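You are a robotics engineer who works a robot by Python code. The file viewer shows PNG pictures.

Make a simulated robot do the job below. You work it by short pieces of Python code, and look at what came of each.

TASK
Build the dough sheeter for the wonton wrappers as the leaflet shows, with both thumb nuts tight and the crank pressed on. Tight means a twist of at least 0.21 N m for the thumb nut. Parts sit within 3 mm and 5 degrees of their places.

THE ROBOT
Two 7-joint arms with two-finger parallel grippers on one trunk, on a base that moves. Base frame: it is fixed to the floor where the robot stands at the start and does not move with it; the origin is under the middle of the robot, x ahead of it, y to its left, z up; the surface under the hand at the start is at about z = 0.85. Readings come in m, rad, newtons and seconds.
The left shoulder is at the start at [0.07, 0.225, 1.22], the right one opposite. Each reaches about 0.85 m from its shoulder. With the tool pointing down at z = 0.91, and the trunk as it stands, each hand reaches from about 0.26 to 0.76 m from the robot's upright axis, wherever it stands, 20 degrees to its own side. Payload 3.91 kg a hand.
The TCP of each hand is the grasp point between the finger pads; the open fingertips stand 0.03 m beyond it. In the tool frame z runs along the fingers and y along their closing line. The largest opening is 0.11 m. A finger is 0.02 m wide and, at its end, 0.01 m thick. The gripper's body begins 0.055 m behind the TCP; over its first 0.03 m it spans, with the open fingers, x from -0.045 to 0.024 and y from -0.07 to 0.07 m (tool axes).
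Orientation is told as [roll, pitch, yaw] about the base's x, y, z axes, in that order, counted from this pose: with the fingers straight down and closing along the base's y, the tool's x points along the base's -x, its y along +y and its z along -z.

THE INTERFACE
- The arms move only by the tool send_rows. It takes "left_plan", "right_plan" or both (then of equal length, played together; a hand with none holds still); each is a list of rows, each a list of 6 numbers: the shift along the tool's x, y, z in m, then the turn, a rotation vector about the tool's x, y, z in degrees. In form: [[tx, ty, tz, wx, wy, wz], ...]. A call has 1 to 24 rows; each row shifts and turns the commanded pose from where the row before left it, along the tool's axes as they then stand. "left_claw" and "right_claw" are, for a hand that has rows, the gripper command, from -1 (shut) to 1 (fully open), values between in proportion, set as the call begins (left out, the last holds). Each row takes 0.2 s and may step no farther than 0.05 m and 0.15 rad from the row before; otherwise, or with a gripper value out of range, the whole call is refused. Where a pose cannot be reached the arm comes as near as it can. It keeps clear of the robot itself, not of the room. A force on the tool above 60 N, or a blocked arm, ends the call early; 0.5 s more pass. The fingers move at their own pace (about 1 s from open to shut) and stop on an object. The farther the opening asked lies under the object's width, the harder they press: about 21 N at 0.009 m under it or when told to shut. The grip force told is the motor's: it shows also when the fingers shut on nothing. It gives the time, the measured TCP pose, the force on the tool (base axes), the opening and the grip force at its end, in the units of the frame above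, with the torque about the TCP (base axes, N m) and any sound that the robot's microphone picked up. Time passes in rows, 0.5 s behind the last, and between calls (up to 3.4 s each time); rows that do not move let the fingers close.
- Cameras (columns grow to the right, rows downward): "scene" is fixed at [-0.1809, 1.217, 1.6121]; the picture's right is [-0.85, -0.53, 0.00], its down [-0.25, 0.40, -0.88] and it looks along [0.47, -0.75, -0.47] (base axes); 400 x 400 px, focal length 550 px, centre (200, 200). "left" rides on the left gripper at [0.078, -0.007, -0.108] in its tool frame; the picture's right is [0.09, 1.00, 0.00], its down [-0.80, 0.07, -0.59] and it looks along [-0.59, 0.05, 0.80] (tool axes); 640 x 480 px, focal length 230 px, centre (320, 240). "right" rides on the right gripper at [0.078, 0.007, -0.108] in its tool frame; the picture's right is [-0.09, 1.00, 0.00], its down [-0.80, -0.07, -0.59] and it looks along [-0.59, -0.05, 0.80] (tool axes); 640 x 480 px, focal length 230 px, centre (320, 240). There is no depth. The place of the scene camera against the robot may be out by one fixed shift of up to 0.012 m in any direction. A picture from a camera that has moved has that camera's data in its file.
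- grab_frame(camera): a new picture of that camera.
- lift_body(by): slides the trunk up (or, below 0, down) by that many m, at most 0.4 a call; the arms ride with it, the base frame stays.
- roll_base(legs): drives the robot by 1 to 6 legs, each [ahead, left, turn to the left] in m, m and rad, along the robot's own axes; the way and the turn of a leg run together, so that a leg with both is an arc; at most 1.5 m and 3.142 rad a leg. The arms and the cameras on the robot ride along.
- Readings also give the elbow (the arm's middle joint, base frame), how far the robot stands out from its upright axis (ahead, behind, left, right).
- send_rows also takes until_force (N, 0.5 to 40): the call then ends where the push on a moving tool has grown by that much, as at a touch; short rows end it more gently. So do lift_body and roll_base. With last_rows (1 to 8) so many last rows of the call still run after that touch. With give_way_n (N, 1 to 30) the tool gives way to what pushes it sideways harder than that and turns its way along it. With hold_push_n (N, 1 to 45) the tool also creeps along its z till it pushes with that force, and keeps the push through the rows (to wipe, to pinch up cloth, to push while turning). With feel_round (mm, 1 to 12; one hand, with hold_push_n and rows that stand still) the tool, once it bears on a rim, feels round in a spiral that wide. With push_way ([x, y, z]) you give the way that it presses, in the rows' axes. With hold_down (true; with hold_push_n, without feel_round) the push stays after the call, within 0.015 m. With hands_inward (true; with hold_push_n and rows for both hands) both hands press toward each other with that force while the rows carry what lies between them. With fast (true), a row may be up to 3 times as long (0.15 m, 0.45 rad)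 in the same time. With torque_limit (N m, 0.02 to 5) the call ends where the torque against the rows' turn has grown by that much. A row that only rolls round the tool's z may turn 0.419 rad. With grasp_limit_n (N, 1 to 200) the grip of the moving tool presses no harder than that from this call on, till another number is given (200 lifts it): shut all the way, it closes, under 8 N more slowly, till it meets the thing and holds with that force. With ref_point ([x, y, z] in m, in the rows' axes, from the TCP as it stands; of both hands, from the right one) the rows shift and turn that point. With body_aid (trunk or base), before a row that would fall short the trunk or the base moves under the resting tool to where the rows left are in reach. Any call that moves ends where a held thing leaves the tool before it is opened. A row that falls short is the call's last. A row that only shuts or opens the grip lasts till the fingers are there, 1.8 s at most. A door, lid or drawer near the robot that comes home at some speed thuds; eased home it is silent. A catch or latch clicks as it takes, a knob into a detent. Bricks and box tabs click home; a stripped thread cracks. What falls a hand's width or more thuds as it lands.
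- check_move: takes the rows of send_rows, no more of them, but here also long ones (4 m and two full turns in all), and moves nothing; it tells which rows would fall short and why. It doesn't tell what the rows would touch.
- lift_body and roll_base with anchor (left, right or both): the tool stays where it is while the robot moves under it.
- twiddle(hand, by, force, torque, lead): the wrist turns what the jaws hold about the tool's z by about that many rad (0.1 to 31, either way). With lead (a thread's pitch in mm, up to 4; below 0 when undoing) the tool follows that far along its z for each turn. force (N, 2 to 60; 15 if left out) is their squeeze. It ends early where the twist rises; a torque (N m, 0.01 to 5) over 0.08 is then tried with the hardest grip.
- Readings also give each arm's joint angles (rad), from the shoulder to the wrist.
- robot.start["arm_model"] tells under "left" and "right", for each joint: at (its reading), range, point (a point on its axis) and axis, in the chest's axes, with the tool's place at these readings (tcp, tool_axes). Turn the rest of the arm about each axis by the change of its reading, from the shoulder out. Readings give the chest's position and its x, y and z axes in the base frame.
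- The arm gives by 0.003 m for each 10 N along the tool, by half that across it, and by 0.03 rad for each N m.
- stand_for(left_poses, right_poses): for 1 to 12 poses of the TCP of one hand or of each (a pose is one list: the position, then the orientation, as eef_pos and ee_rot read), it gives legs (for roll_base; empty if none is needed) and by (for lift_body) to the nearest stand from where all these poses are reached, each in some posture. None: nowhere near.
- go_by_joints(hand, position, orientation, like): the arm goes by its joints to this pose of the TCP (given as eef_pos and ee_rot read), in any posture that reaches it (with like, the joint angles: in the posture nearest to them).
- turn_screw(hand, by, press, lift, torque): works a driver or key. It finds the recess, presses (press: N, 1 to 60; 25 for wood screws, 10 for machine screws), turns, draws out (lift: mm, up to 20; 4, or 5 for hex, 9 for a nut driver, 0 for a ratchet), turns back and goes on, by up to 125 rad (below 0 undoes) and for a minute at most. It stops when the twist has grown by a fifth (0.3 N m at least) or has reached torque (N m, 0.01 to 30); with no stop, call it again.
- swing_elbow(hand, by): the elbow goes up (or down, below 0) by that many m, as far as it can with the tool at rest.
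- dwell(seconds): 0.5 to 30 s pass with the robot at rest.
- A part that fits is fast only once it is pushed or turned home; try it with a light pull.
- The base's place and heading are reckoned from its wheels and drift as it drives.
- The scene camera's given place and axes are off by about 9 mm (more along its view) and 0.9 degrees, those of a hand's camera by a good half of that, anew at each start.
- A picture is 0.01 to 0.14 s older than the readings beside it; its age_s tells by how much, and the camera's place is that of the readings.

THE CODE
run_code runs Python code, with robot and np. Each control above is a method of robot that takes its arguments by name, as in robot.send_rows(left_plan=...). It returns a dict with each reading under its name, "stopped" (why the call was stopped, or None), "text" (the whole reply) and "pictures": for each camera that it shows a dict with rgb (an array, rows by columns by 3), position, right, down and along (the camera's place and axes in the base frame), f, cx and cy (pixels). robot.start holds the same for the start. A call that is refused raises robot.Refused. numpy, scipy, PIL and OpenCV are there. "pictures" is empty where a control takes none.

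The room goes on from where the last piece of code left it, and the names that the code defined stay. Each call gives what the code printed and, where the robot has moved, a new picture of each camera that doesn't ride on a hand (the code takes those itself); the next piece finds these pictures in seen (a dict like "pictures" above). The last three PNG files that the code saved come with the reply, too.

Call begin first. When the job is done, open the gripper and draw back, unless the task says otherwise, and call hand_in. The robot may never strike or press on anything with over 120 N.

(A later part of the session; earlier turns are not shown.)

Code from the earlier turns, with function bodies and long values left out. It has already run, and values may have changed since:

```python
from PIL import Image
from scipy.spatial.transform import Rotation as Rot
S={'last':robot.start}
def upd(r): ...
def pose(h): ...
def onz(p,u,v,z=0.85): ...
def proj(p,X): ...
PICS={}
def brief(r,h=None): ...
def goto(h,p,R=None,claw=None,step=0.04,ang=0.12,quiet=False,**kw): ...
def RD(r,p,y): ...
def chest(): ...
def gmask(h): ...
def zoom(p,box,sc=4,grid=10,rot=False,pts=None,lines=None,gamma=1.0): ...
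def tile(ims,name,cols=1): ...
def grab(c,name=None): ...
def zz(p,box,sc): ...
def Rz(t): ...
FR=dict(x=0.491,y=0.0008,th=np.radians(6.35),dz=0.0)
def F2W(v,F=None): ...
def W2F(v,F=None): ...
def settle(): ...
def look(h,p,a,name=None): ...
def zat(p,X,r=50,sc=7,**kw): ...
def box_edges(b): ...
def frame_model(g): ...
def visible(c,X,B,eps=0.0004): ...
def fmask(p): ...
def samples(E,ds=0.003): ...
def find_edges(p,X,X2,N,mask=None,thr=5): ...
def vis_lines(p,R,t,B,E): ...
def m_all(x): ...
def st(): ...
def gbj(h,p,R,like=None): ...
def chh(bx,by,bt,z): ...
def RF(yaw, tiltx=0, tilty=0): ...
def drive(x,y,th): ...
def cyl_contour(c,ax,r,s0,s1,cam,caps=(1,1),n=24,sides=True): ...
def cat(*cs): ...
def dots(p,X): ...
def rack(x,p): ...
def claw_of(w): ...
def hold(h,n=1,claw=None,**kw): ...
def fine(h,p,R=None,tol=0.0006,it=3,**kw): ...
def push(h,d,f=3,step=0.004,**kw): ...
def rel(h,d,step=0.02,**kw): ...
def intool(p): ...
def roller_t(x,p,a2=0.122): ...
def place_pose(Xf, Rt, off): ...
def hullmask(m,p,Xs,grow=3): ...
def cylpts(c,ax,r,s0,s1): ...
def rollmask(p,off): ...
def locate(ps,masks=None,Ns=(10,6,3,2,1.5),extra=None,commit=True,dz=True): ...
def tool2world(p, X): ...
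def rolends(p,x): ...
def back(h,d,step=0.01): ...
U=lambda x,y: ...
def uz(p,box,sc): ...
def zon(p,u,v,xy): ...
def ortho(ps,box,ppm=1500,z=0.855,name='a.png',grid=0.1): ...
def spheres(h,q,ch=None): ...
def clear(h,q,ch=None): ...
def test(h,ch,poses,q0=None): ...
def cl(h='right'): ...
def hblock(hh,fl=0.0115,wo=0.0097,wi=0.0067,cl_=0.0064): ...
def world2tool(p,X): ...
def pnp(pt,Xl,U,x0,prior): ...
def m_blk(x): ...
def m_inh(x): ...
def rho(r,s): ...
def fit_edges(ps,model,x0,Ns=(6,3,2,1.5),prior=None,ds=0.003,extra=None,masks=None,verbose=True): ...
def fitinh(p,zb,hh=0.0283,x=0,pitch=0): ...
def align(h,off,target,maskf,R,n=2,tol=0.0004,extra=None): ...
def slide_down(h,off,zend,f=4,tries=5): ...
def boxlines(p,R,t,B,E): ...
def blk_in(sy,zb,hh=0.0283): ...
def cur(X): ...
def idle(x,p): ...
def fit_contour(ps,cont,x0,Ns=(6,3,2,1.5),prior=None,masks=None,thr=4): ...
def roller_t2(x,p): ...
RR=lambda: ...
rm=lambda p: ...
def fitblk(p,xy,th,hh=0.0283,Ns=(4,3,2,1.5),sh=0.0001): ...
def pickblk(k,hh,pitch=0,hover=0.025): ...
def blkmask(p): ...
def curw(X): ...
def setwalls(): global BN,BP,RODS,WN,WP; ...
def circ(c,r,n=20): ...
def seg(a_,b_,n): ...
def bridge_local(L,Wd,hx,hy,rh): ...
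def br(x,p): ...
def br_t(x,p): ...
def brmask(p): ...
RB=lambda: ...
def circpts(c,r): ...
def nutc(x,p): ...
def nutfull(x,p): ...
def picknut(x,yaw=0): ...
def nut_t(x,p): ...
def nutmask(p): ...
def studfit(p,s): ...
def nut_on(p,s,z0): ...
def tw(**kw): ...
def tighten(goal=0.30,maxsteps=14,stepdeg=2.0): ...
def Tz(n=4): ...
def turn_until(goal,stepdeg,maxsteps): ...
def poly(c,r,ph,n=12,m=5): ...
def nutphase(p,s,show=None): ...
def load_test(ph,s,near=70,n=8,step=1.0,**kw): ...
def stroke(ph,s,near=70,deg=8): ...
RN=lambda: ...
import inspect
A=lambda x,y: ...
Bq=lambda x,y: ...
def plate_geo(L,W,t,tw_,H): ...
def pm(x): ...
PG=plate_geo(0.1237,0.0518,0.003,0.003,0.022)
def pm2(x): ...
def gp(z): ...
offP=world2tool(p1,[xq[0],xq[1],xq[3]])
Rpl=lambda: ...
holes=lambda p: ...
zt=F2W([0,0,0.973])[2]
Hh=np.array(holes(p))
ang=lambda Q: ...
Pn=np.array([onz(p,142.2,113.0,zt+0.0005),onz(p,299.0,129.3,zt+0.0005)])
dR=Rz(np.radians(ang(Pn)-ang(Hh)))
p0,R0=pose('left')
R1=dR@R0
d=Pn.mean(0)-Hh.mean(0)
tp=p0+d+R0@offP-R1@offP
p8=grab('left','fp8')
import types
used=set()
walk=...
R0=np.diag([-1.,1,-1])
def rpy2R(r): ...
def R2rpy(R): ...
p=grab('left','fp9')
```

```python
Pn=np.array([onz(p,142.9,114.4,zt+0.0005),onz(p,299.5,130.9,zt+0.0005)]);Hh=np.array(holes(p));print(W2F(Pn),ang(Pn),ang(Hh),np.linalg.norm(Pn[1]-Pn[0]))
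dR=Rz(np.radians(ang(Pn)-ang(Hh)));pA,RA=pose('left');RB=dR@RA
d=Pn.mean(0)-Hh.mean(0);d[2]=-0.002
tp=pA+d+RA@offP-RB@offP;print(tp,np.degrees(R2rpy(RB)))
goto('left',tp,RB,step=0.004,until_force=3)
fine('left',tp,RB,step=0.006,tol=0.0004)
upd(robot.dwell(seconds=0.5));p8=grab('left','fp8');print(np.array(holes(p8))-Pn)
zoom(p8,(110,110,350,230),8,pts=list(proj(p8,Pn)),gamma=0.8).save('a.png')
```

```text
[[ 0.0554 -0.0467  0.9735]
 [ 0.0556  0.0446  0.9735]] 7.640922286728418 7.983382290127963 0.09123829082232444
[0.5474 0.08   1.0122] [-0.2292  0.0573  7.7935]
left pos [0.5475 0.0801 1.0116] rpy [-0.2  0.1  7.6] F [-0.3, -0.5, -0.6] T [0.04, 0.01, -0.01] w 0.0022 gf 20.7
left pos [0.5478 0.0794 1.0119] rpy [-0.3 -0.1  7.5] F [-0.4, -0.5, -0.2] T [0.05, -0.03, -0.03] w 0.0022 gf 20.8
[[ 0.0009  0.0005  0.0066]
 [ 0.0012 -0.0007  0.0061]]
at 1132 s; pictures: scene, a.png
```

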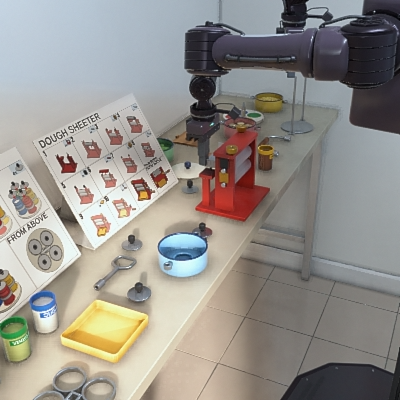

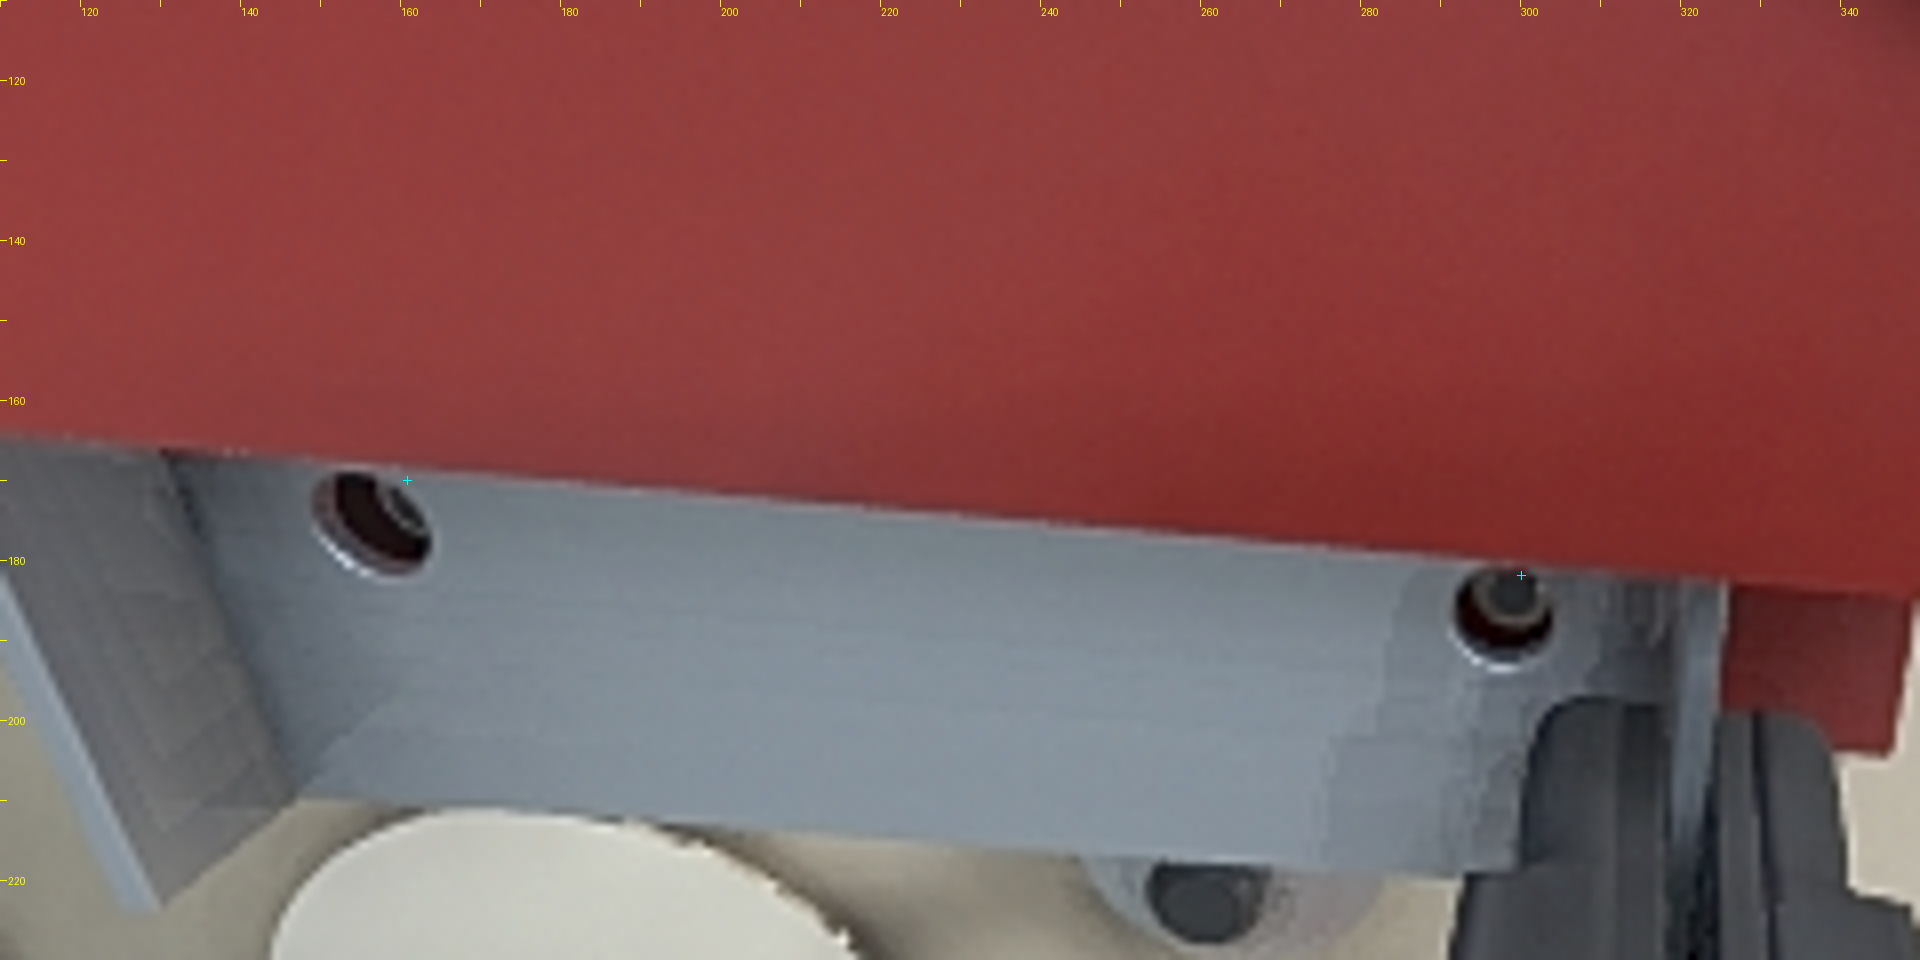

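```python
r=push('left',[0,0,-0.019],f=3,step=0.002)
upd(robot.dwell(seconds=0.7));print(S['last']['left_mean force'],W2F(pose('left')[0]+pose('left')[1]@offP))
p=grab('left');zoom(p,(110,110,350,230),8,gamma=0.8).save('a.png')
```

```text
left pos [0.5469 0.0794 0.9953] rpy [-0.2  0.1  7.7] F [-0.5, 0.8, 0.4] T [0.03, 0.03, -0.02] w 0.0022 gf 20.5
STOPPED: stopped in row 10 (left hand): the force on the tool changed by as much as was asked; the commanded pose now lies on the row's line, as far along as the tool got
[-0.56, 2.07, -0.31] [ 0.0558 -0.0019  0.9609]
at 1135 s; pictures: scene, a.png
```

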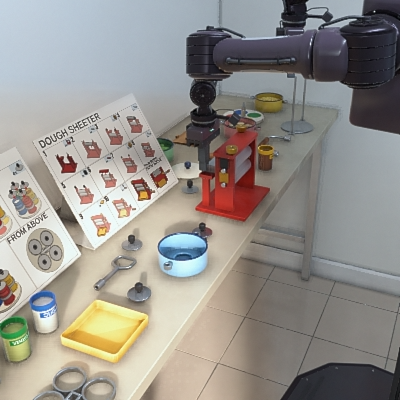

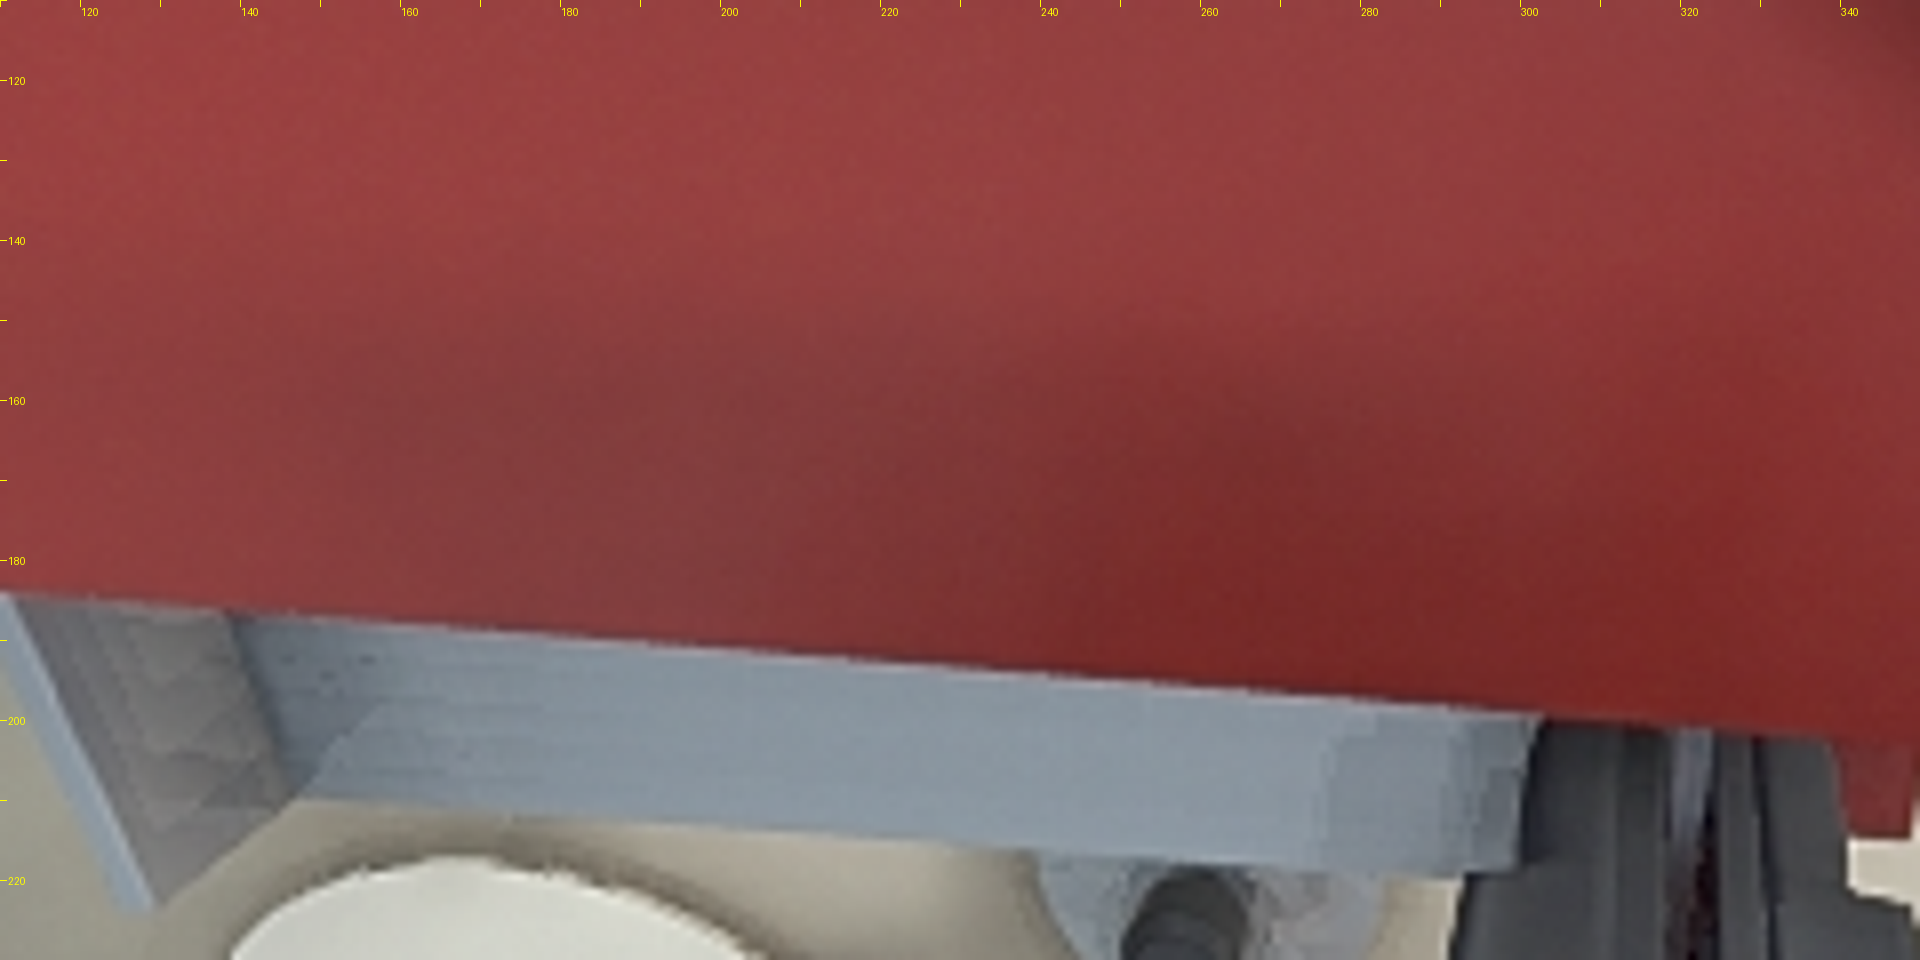

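```python
r=hold('left',4,claw_of(0.009));brief(r,'left')
r=push('left',[0.002,0,0.03],f=3,step=0.004)
rel('left',[0,0,0.03])
goto('left',F2W([0.125,0.0,1.07]),RF(0),claw=1)
upd(robot.dwell(seconds=0.5));p=grab('left','fp10')
Mpl=(Rz(FR['th']),F2W([0.056,-0.001,0.9606]),*PG)
zat(p,F2W([0.056,0,0.96]),r=110,sc=6,lines=vis_lines(p,*Mpl)).save('a.png')
```

```text
left pos [0.5483 0.0793 0.9962] rpy [-0.1  0.1  7.7] F [0.2, 0.2, -0.5] T [0.01, 0.0, 0.0] w 0.0084 gf 0.0
left pos [0.5491 0.0786 1.0252] rpy [-0.1  0.1  7.7] F [-0.7, 0.4, 0.4] T [-0.03, 0.02, 0.01] w 0.0084 gf 0.1
left pos [0.5491 0.0797 1.0562] rpy [-0.1  0.1  7.7] F [0.8, 0.1, -1.3] T [-0.01, -0.02, 0.0] w 0.0084 gf 0.0
left pos [0.6082 0.0285 1.0704] rpy [ 0.1 -0.5  7.8] F [-0.4, 0.1, 0.1] T [0.01, 0.01, -0.01] w 0.1103 gf 0.1
box (216, 0, 436, 220) sc 6
at 1142 s; pictures: scene, a.png
```

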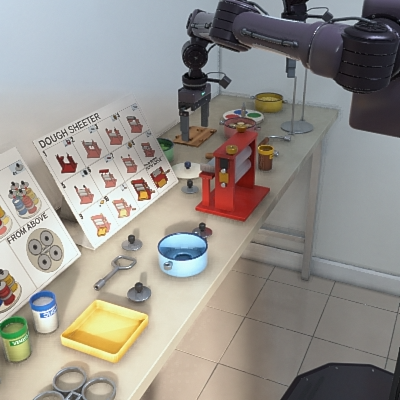

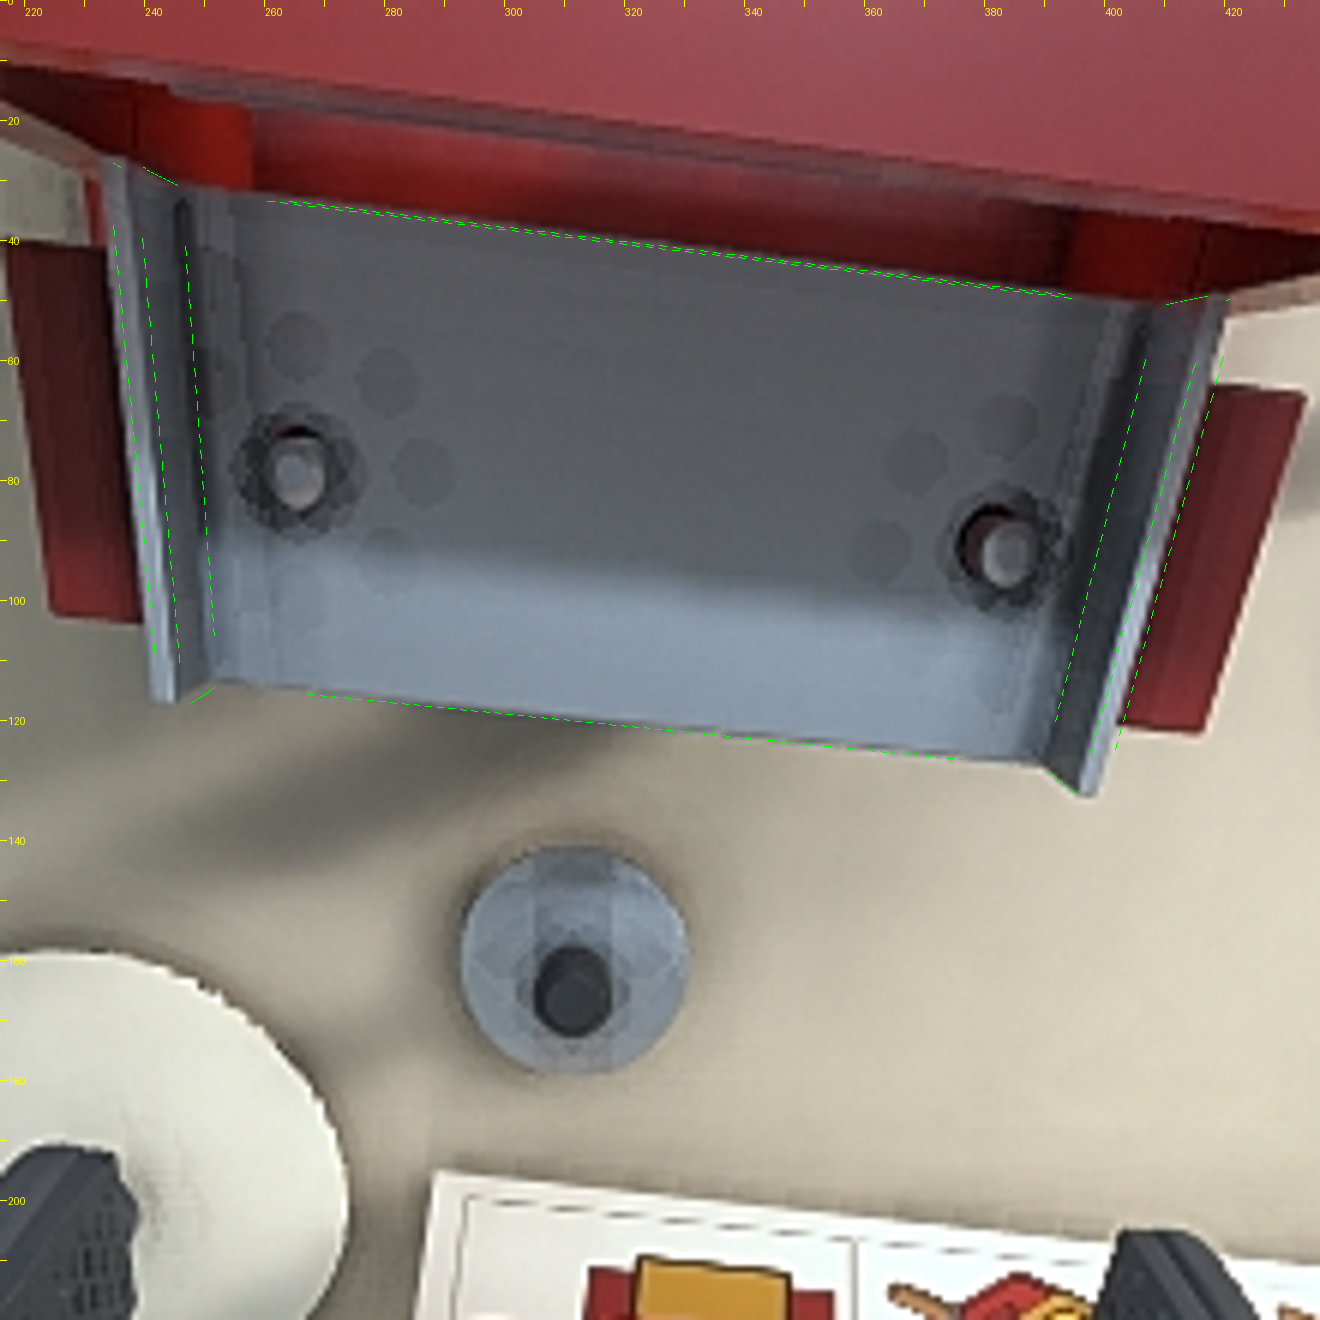

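```python
goto('left',F2W([0.11,0.10,1.14]),RF(0))
Tp=cur([0.44,0.62,0.86]);print(Tp)
test('left',chest(),[([0.45,0.63,1.0],RD(0,0,0)),([0.42,0.66,1.0],RD(0,0,-80)),([0.42,0.60,1.0],RD(0,0,30))])
goto('left',[0.48,0.45,1.12],RD(0,0,0))
pa=look('left',[0.43,0.63,1.02],(0,0,0),'tr1')
Image.fromarray(np.asarray(pa['rgb']).astype(np.uint8)).crop((0,0,640,300)).resize((1920,900),Image.BICUBIC).save('a.png')
```

```text
left pos [0.5801 0.1262 1.1419] rpy [-0.2  0.1  7.7] F [-0.8, -0.6, 0.2] T [-0.02, 0.04, 0.04] w 0.1103 gf 0.0
[0.4182 0.6296 0.8604]
    [0.45 0.63 1.  ] err 0.000 m 0.22 [ 1.48  1.27 -1.83  1.07 -1.25  0.14  1.41] el [0.19 0.54 1.35] side 1.172(0) back 0.336(40) rod 0.928(0)
    [0.42 0.66 1.  ] err 0.000 m 0.21 [ 1.43  1.34 -1.77  1.06 -1.25  0.14 -0.08] el [0.17 0.55 1.35] side 1.172(0) back 0.350(40) rod 0.928(0)
    [0.42 0.6  1.  ] err 0.000 m 0.20 [ 1.35  1.4  -1.66  1.33 -1.27  0.04  2.03] el [0.15 0.56 1.35] side 1.172(0) back 0.361(36) rod 0.928(0)
left pos [0.4794 0.4544 1.1208] rpy [-0.3  0.1 -0.1] F [0.0, 0.2, 0.1] T [-0.02, 0.0, -0.03] w 0.1103 gf 0.1
left pos [0.4298 0.6311 1.0192] rpy [ 0.3  0.1 -0.1] F [-0.1, -0.4, -0.3] T [-0.04, -0.03, 0.01] w 0.1103 gf 0.0
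at 1147 s; pictures: scene, a.png
```

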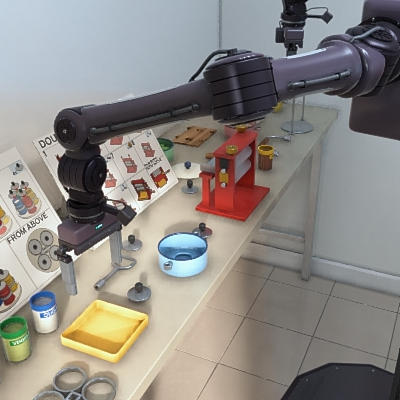

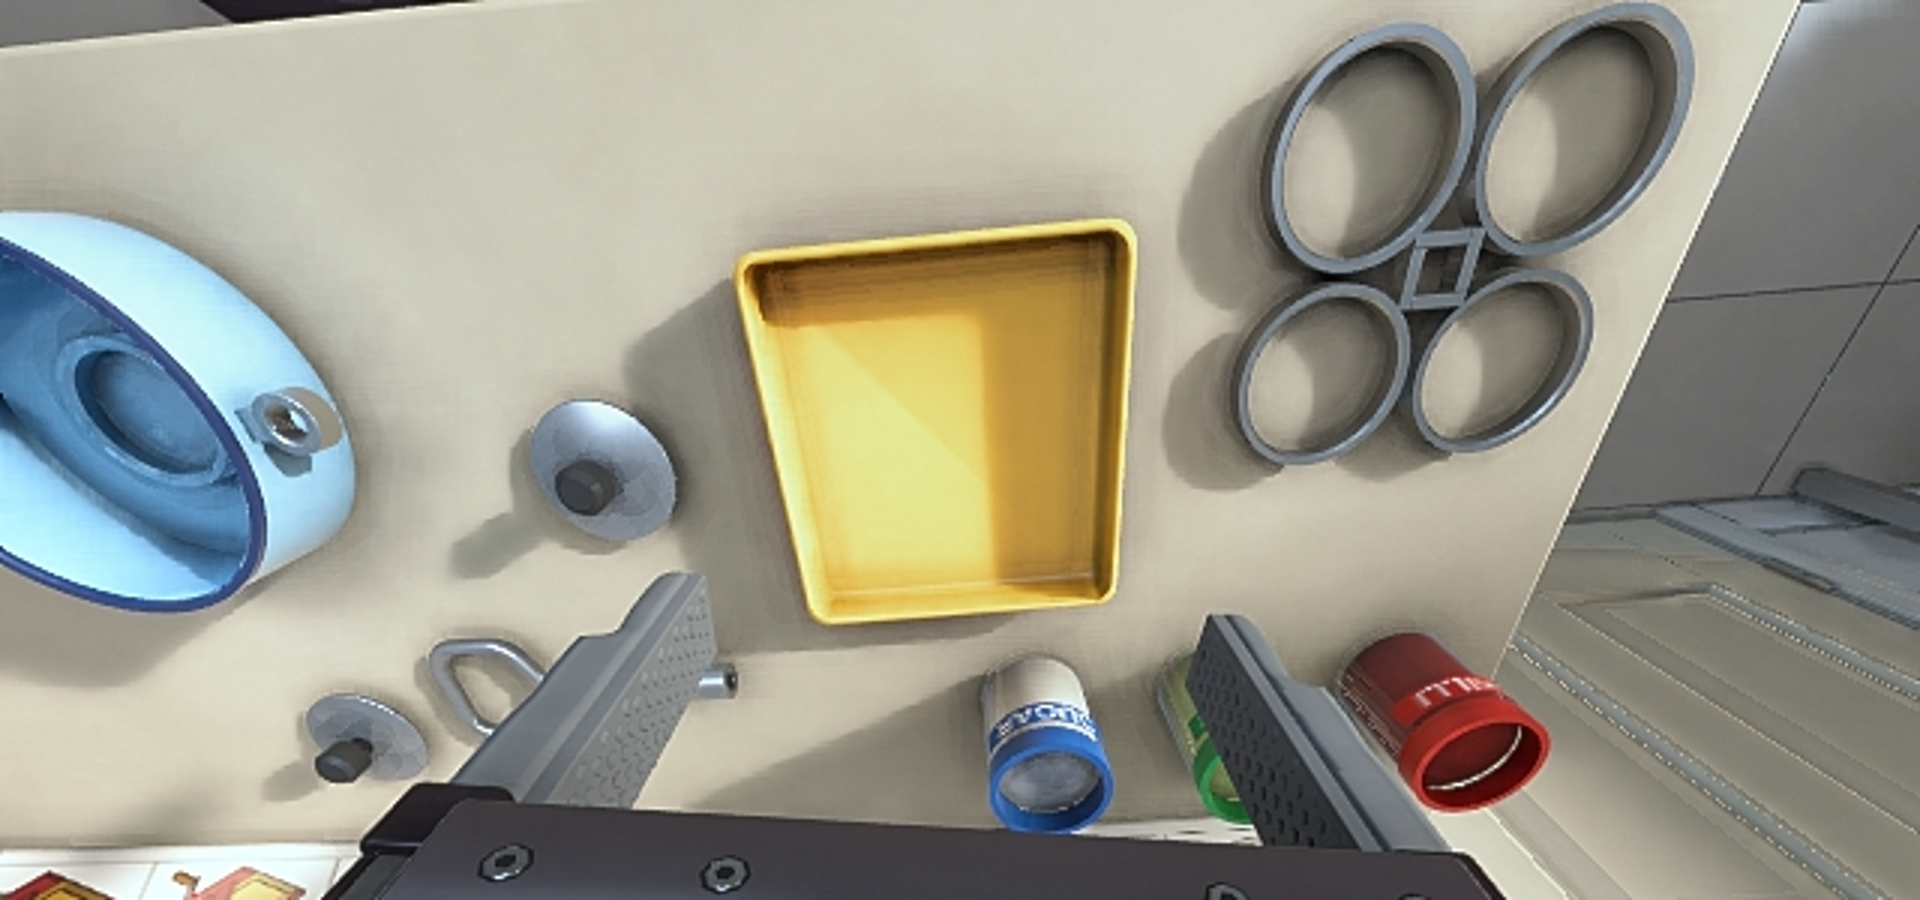

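```python
pb=look('left',[0.42,0.635,0.96],(0,0,9),'tr2')
pc=look('left',[0.42,0.635,0.96],(0,0,-81),'tr3')
zoom(pb,(180,40,460,280),5).save('a.png');zoom(pc,(180,40,460,280),5).save('b.png')
```

```text
left pos [0.4231 0.6324 0.9608] rpy [-0.1 -0.1  9.1] F [0.1, 0.5, 0.0] T [0.03, -0.02, -0.01] w 0.1103 gf 0.1
left pos [0.4194 0.6322 0.9587] rpy [  0.    0.  -80.9] F [0.0, 0.6, -0.4] T [0.02, -0.01, -0.03] w 0.1103 gf 0.1
at 1154 s; pictures: scene, a.png, b.png
```

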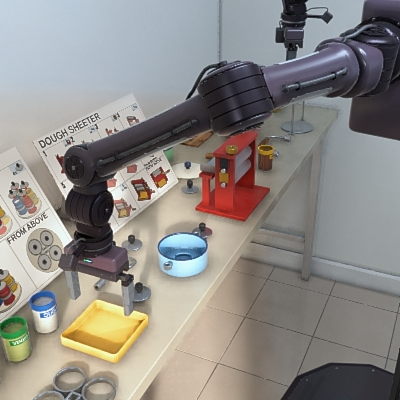

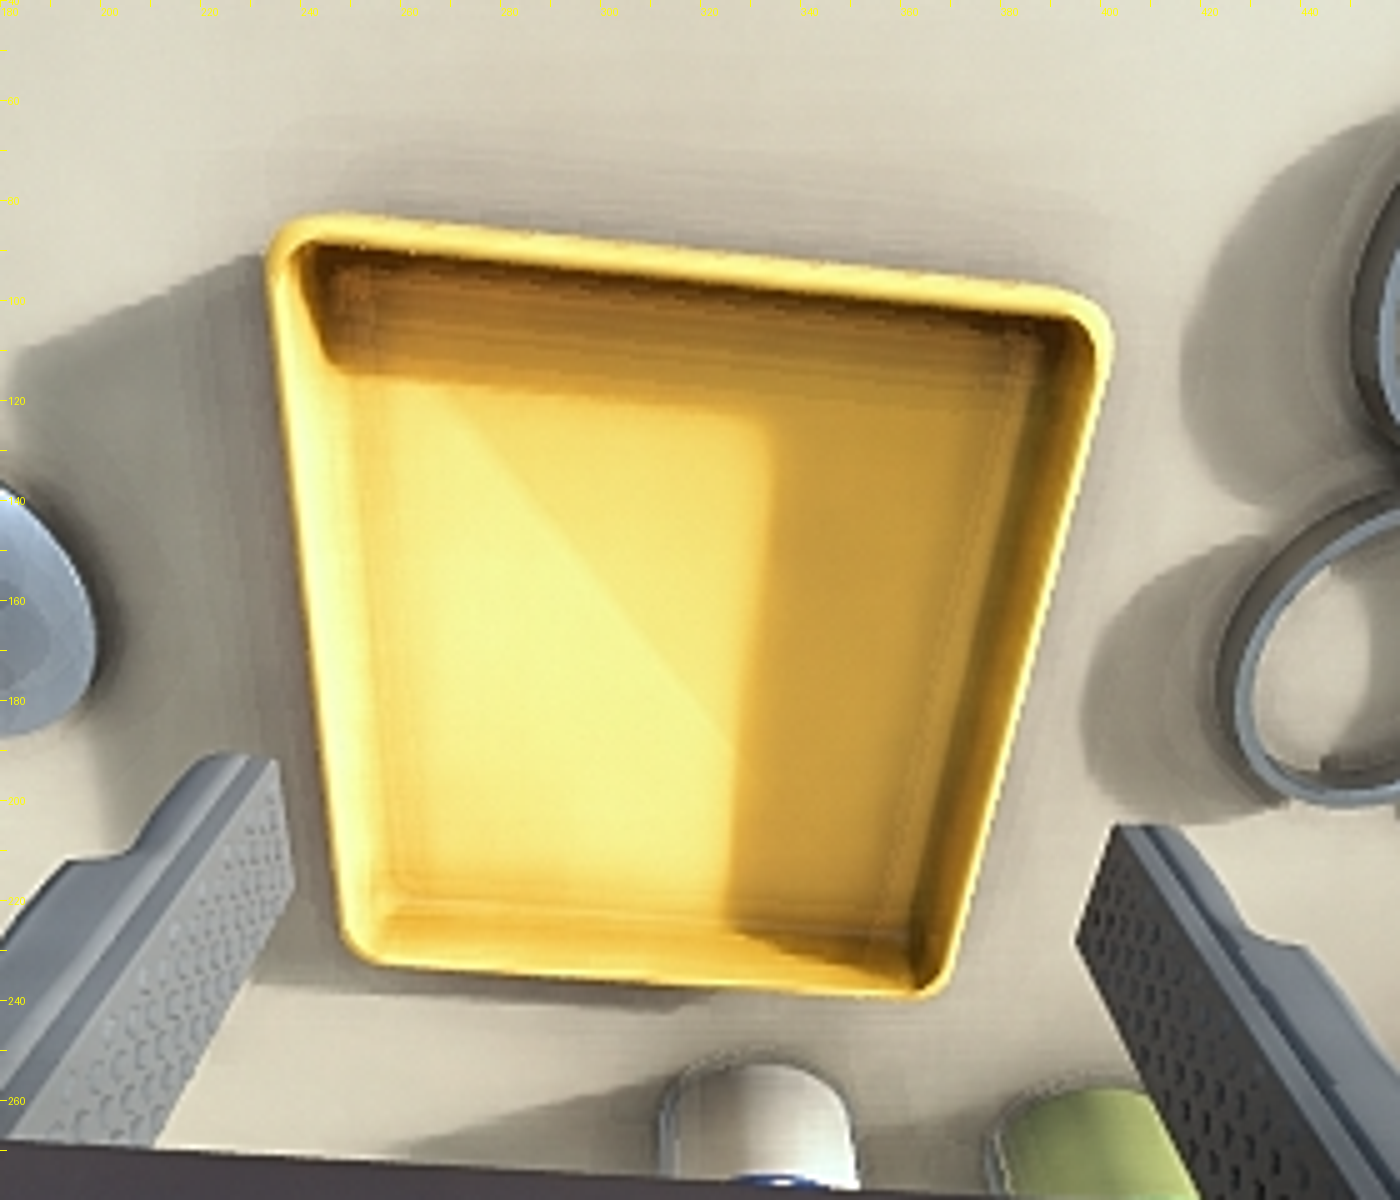

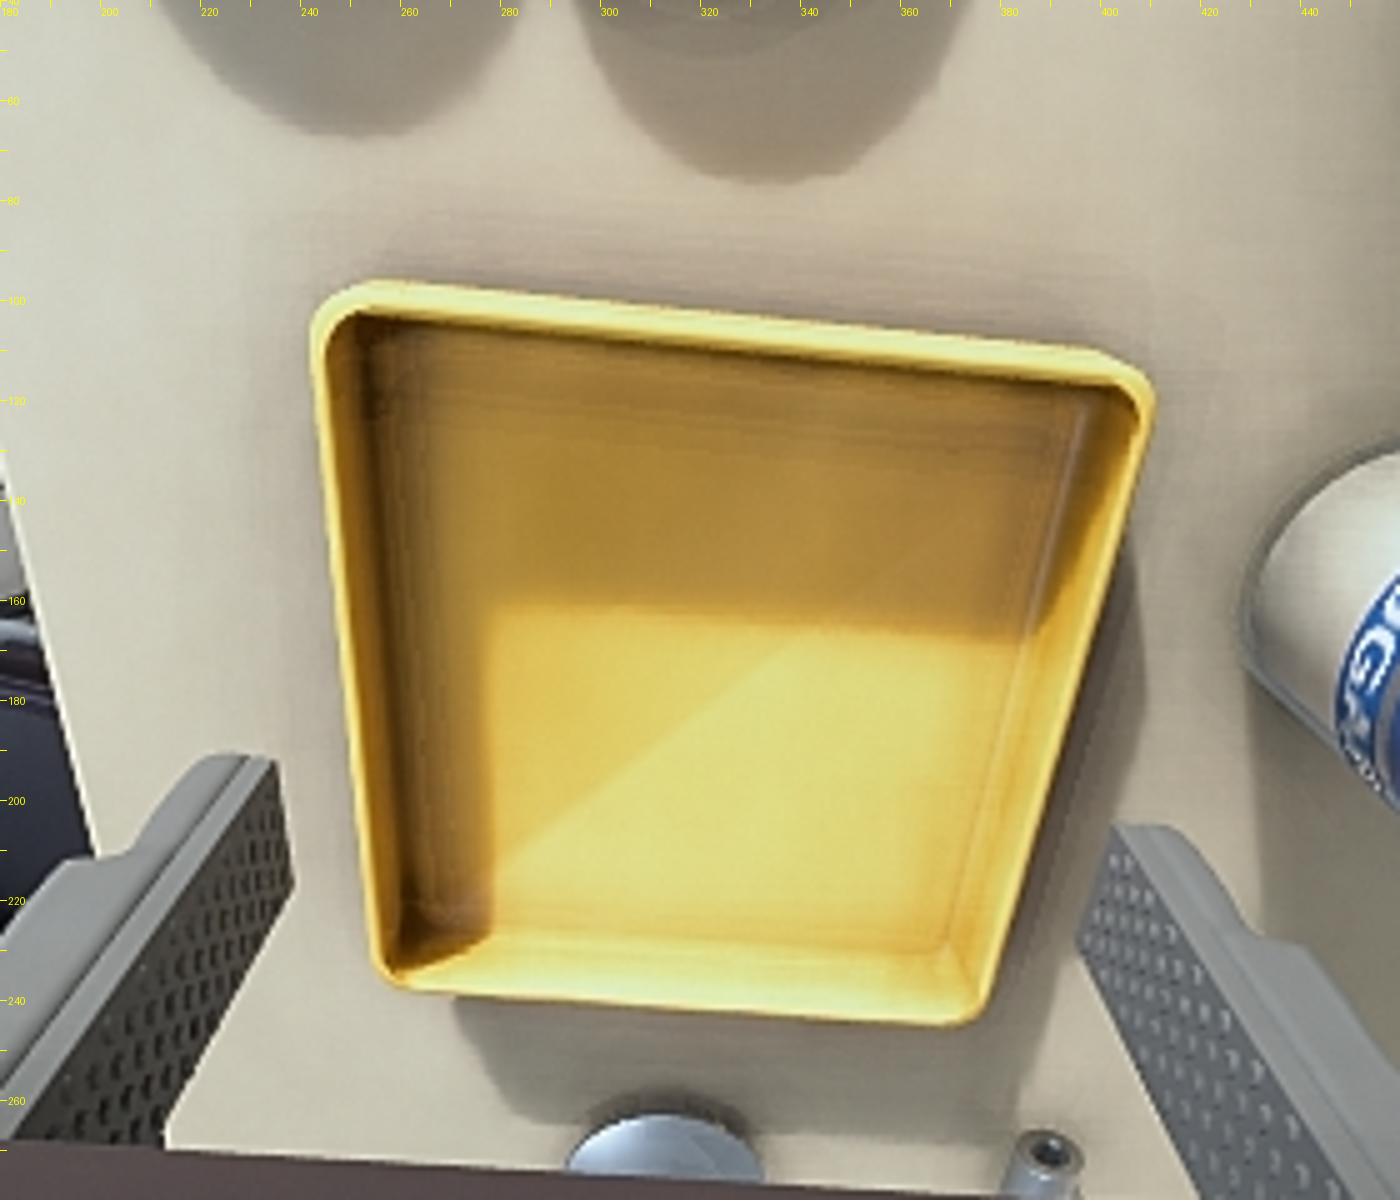

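```python
def tray_sil(R,t,Lx,Ly,H,p,tb=0.0):
    c=R.T@(np.array(p['position'])-t);Xa=[];Xb=[]
    for ax,(a,b) in enumerate([(Lx/2,Ly/2),(Ly/2,Lx/2)]):
        for s in(-1,1):
            bottom=s*c[ax]>a+0.012;z=0.0012 if bottom else H-0.001;aa=a-(tb if bottom else 0)
            for u in np.linspace(-b+0.012,b-0.012,25):
                q=[s*aa,u,z] if ax==0 else [u,s*aa,z];q2=list(q);q2[1-ax]+=0.002;Xa.append(q);Xb.append(q2)
    return np.array(Xa)@R.T+t,np.array(Xb)@R.T+t
def ysat(p):
    a=np.asarray(p['rgb']).astype(np.float32);g=np.clip((a[...,0]+a[...,1])/2-a[...,2],15,55);q=dict(p);q['rgb']=np.repeat(((g-15)*6)[...,None],3,2).astype(np.uint8);return q
ct=lambda x,p:tray_sil(Rz(x[2]),np.array([x[0],x[1],0.851]),x[3],x[4],x[5],p)
cs=[onz(pb,*q,0.873) for q in[(232,81),(405,98),(369,240),(249,232)]];print(np.array(cs));c0=np.mean(cs,0)
xt=fit_contour([ysat(q) for q in(pa,pb,pc)],ct,[c0[0],c0[1],np.radians(9),0.128,0.122,0.022],Ns=(8,5,3,2),prior=np.array([.01,.01,.1,.01,.01,.01]),masks=[fmask(q) for q in(pa,pb,pc)]);print(xt,np.degrees(xt[2]))
xt2=fit_contour([pa,pb,pc],ct,xt,Ns=(1.5,1.2),prior=np.array([.01,.01,.1,.01,.01,.01]),masks=[fmask(q) for q in(pa,pb,pc)]);print(xt2,np.degrees(xt2[2]))
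tile([zoom(q,(210,70,430,260),4,pts=proj(q,ct(xt2,q)[0])[::3]) for q in(pb,pc)],'a.png')
```

```text
[[0.3679 0.5554 0.873 ]
 [0.347  0.6791 0.873 ]
 [0.4751 0.7011 0.873 ]
 [0.4957 0.5763 0.873 ]]
fit n 292 med px 0.34
[0.4217 0.6277 0.1632 0.1313 0.127  0.025 ] 9.349879861807494
fit n 251 med px 0.28
[0.4211 0.628  0.1613 0.1291 0.1246 0.0249] 9.240122101068135
at 1154 s; pictures: a.png
```

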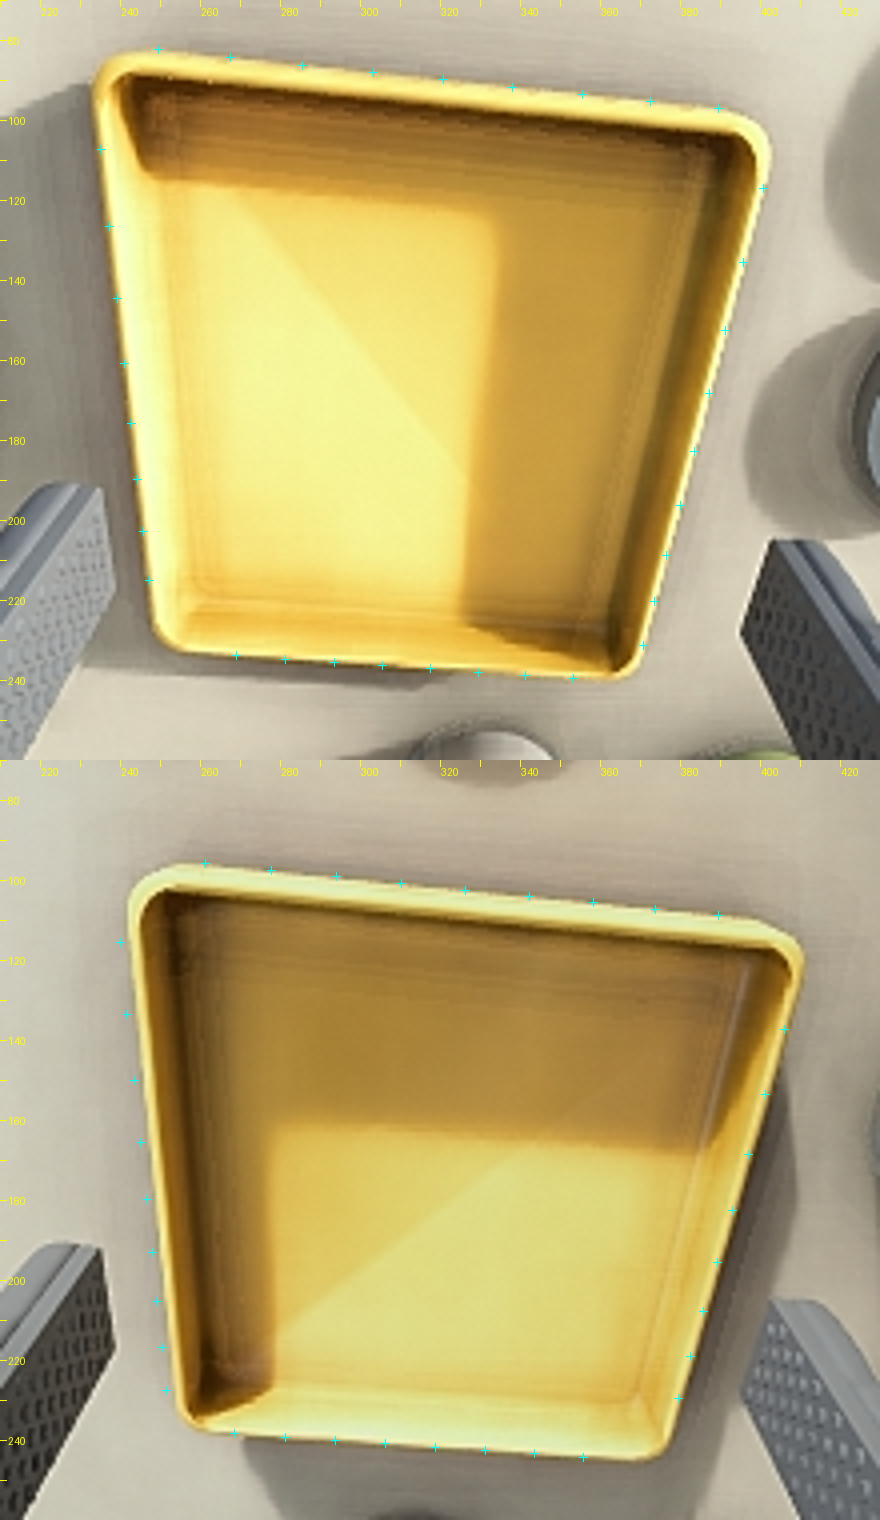

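```python
for H in(0.020,0.024):
  for q in(pa,pb,pc):
    x=fit_contour([ysat(q)],ct,np.r_[xt[:5],H],Ns=(5,3,2),prior=np.array([.01,.01,.1,.01,.01,1e-5]),masks=[fmask(q)])
    x=fit_contour([q],ct,x,Ns=(1.3,1.2),prior=np.array([.01,.01,.1,.01,.01,1e-5]),masks=[fmask(q)]);print(H,x,np.degrees(x[2]))
q=PICS['leafd0'];zoom(q,(190,50,340,150),12).rotate(180).save('a.png')
q=PICS['fp10'];zoom(q,(280,190,440,280),10).rotate(180).save('b.png')
```

```text
fit n 99 med px 0.06
fit n 100 med px 0.05
0.02 [0.4233 0.6273 0.1634 0.128  0.1255 0.02  ] 9.359576653949057
fit n 100 med px 0.07
fit n 100 med px 0.07
0.02 [0.423  0.6276 0.1625 0.1319 0.126  0.02  ] 9.308901335419703
fit n 100 med px 0.09
fit n 100 med px 0.09
0.02 [0.424  0.6266 0.1644 0.1289 0.1279 0.02  ] 9.42167411815107
fit n 99 med px 0.06
fit n 100 med px 0.05
0.024 [0.4222 0.6272 0.1633 0.1261 0.1236 0.024 ] 9.358887344389798
fit n 100 med px 0.07
fit n 100 med px 0.07
0.024 [0.4215 0.6274 0.1625 0.1293 0.1235 0.024 ] 9.310813360656248
fit n 100 med px 0.08
fit n 100 med px 0.08
0.024 [0.4236 0.628  0.1643 0.1263 0.125  0.024 ] 9.415956028926908
at 1154 s; pictures: a.png, b.png
```

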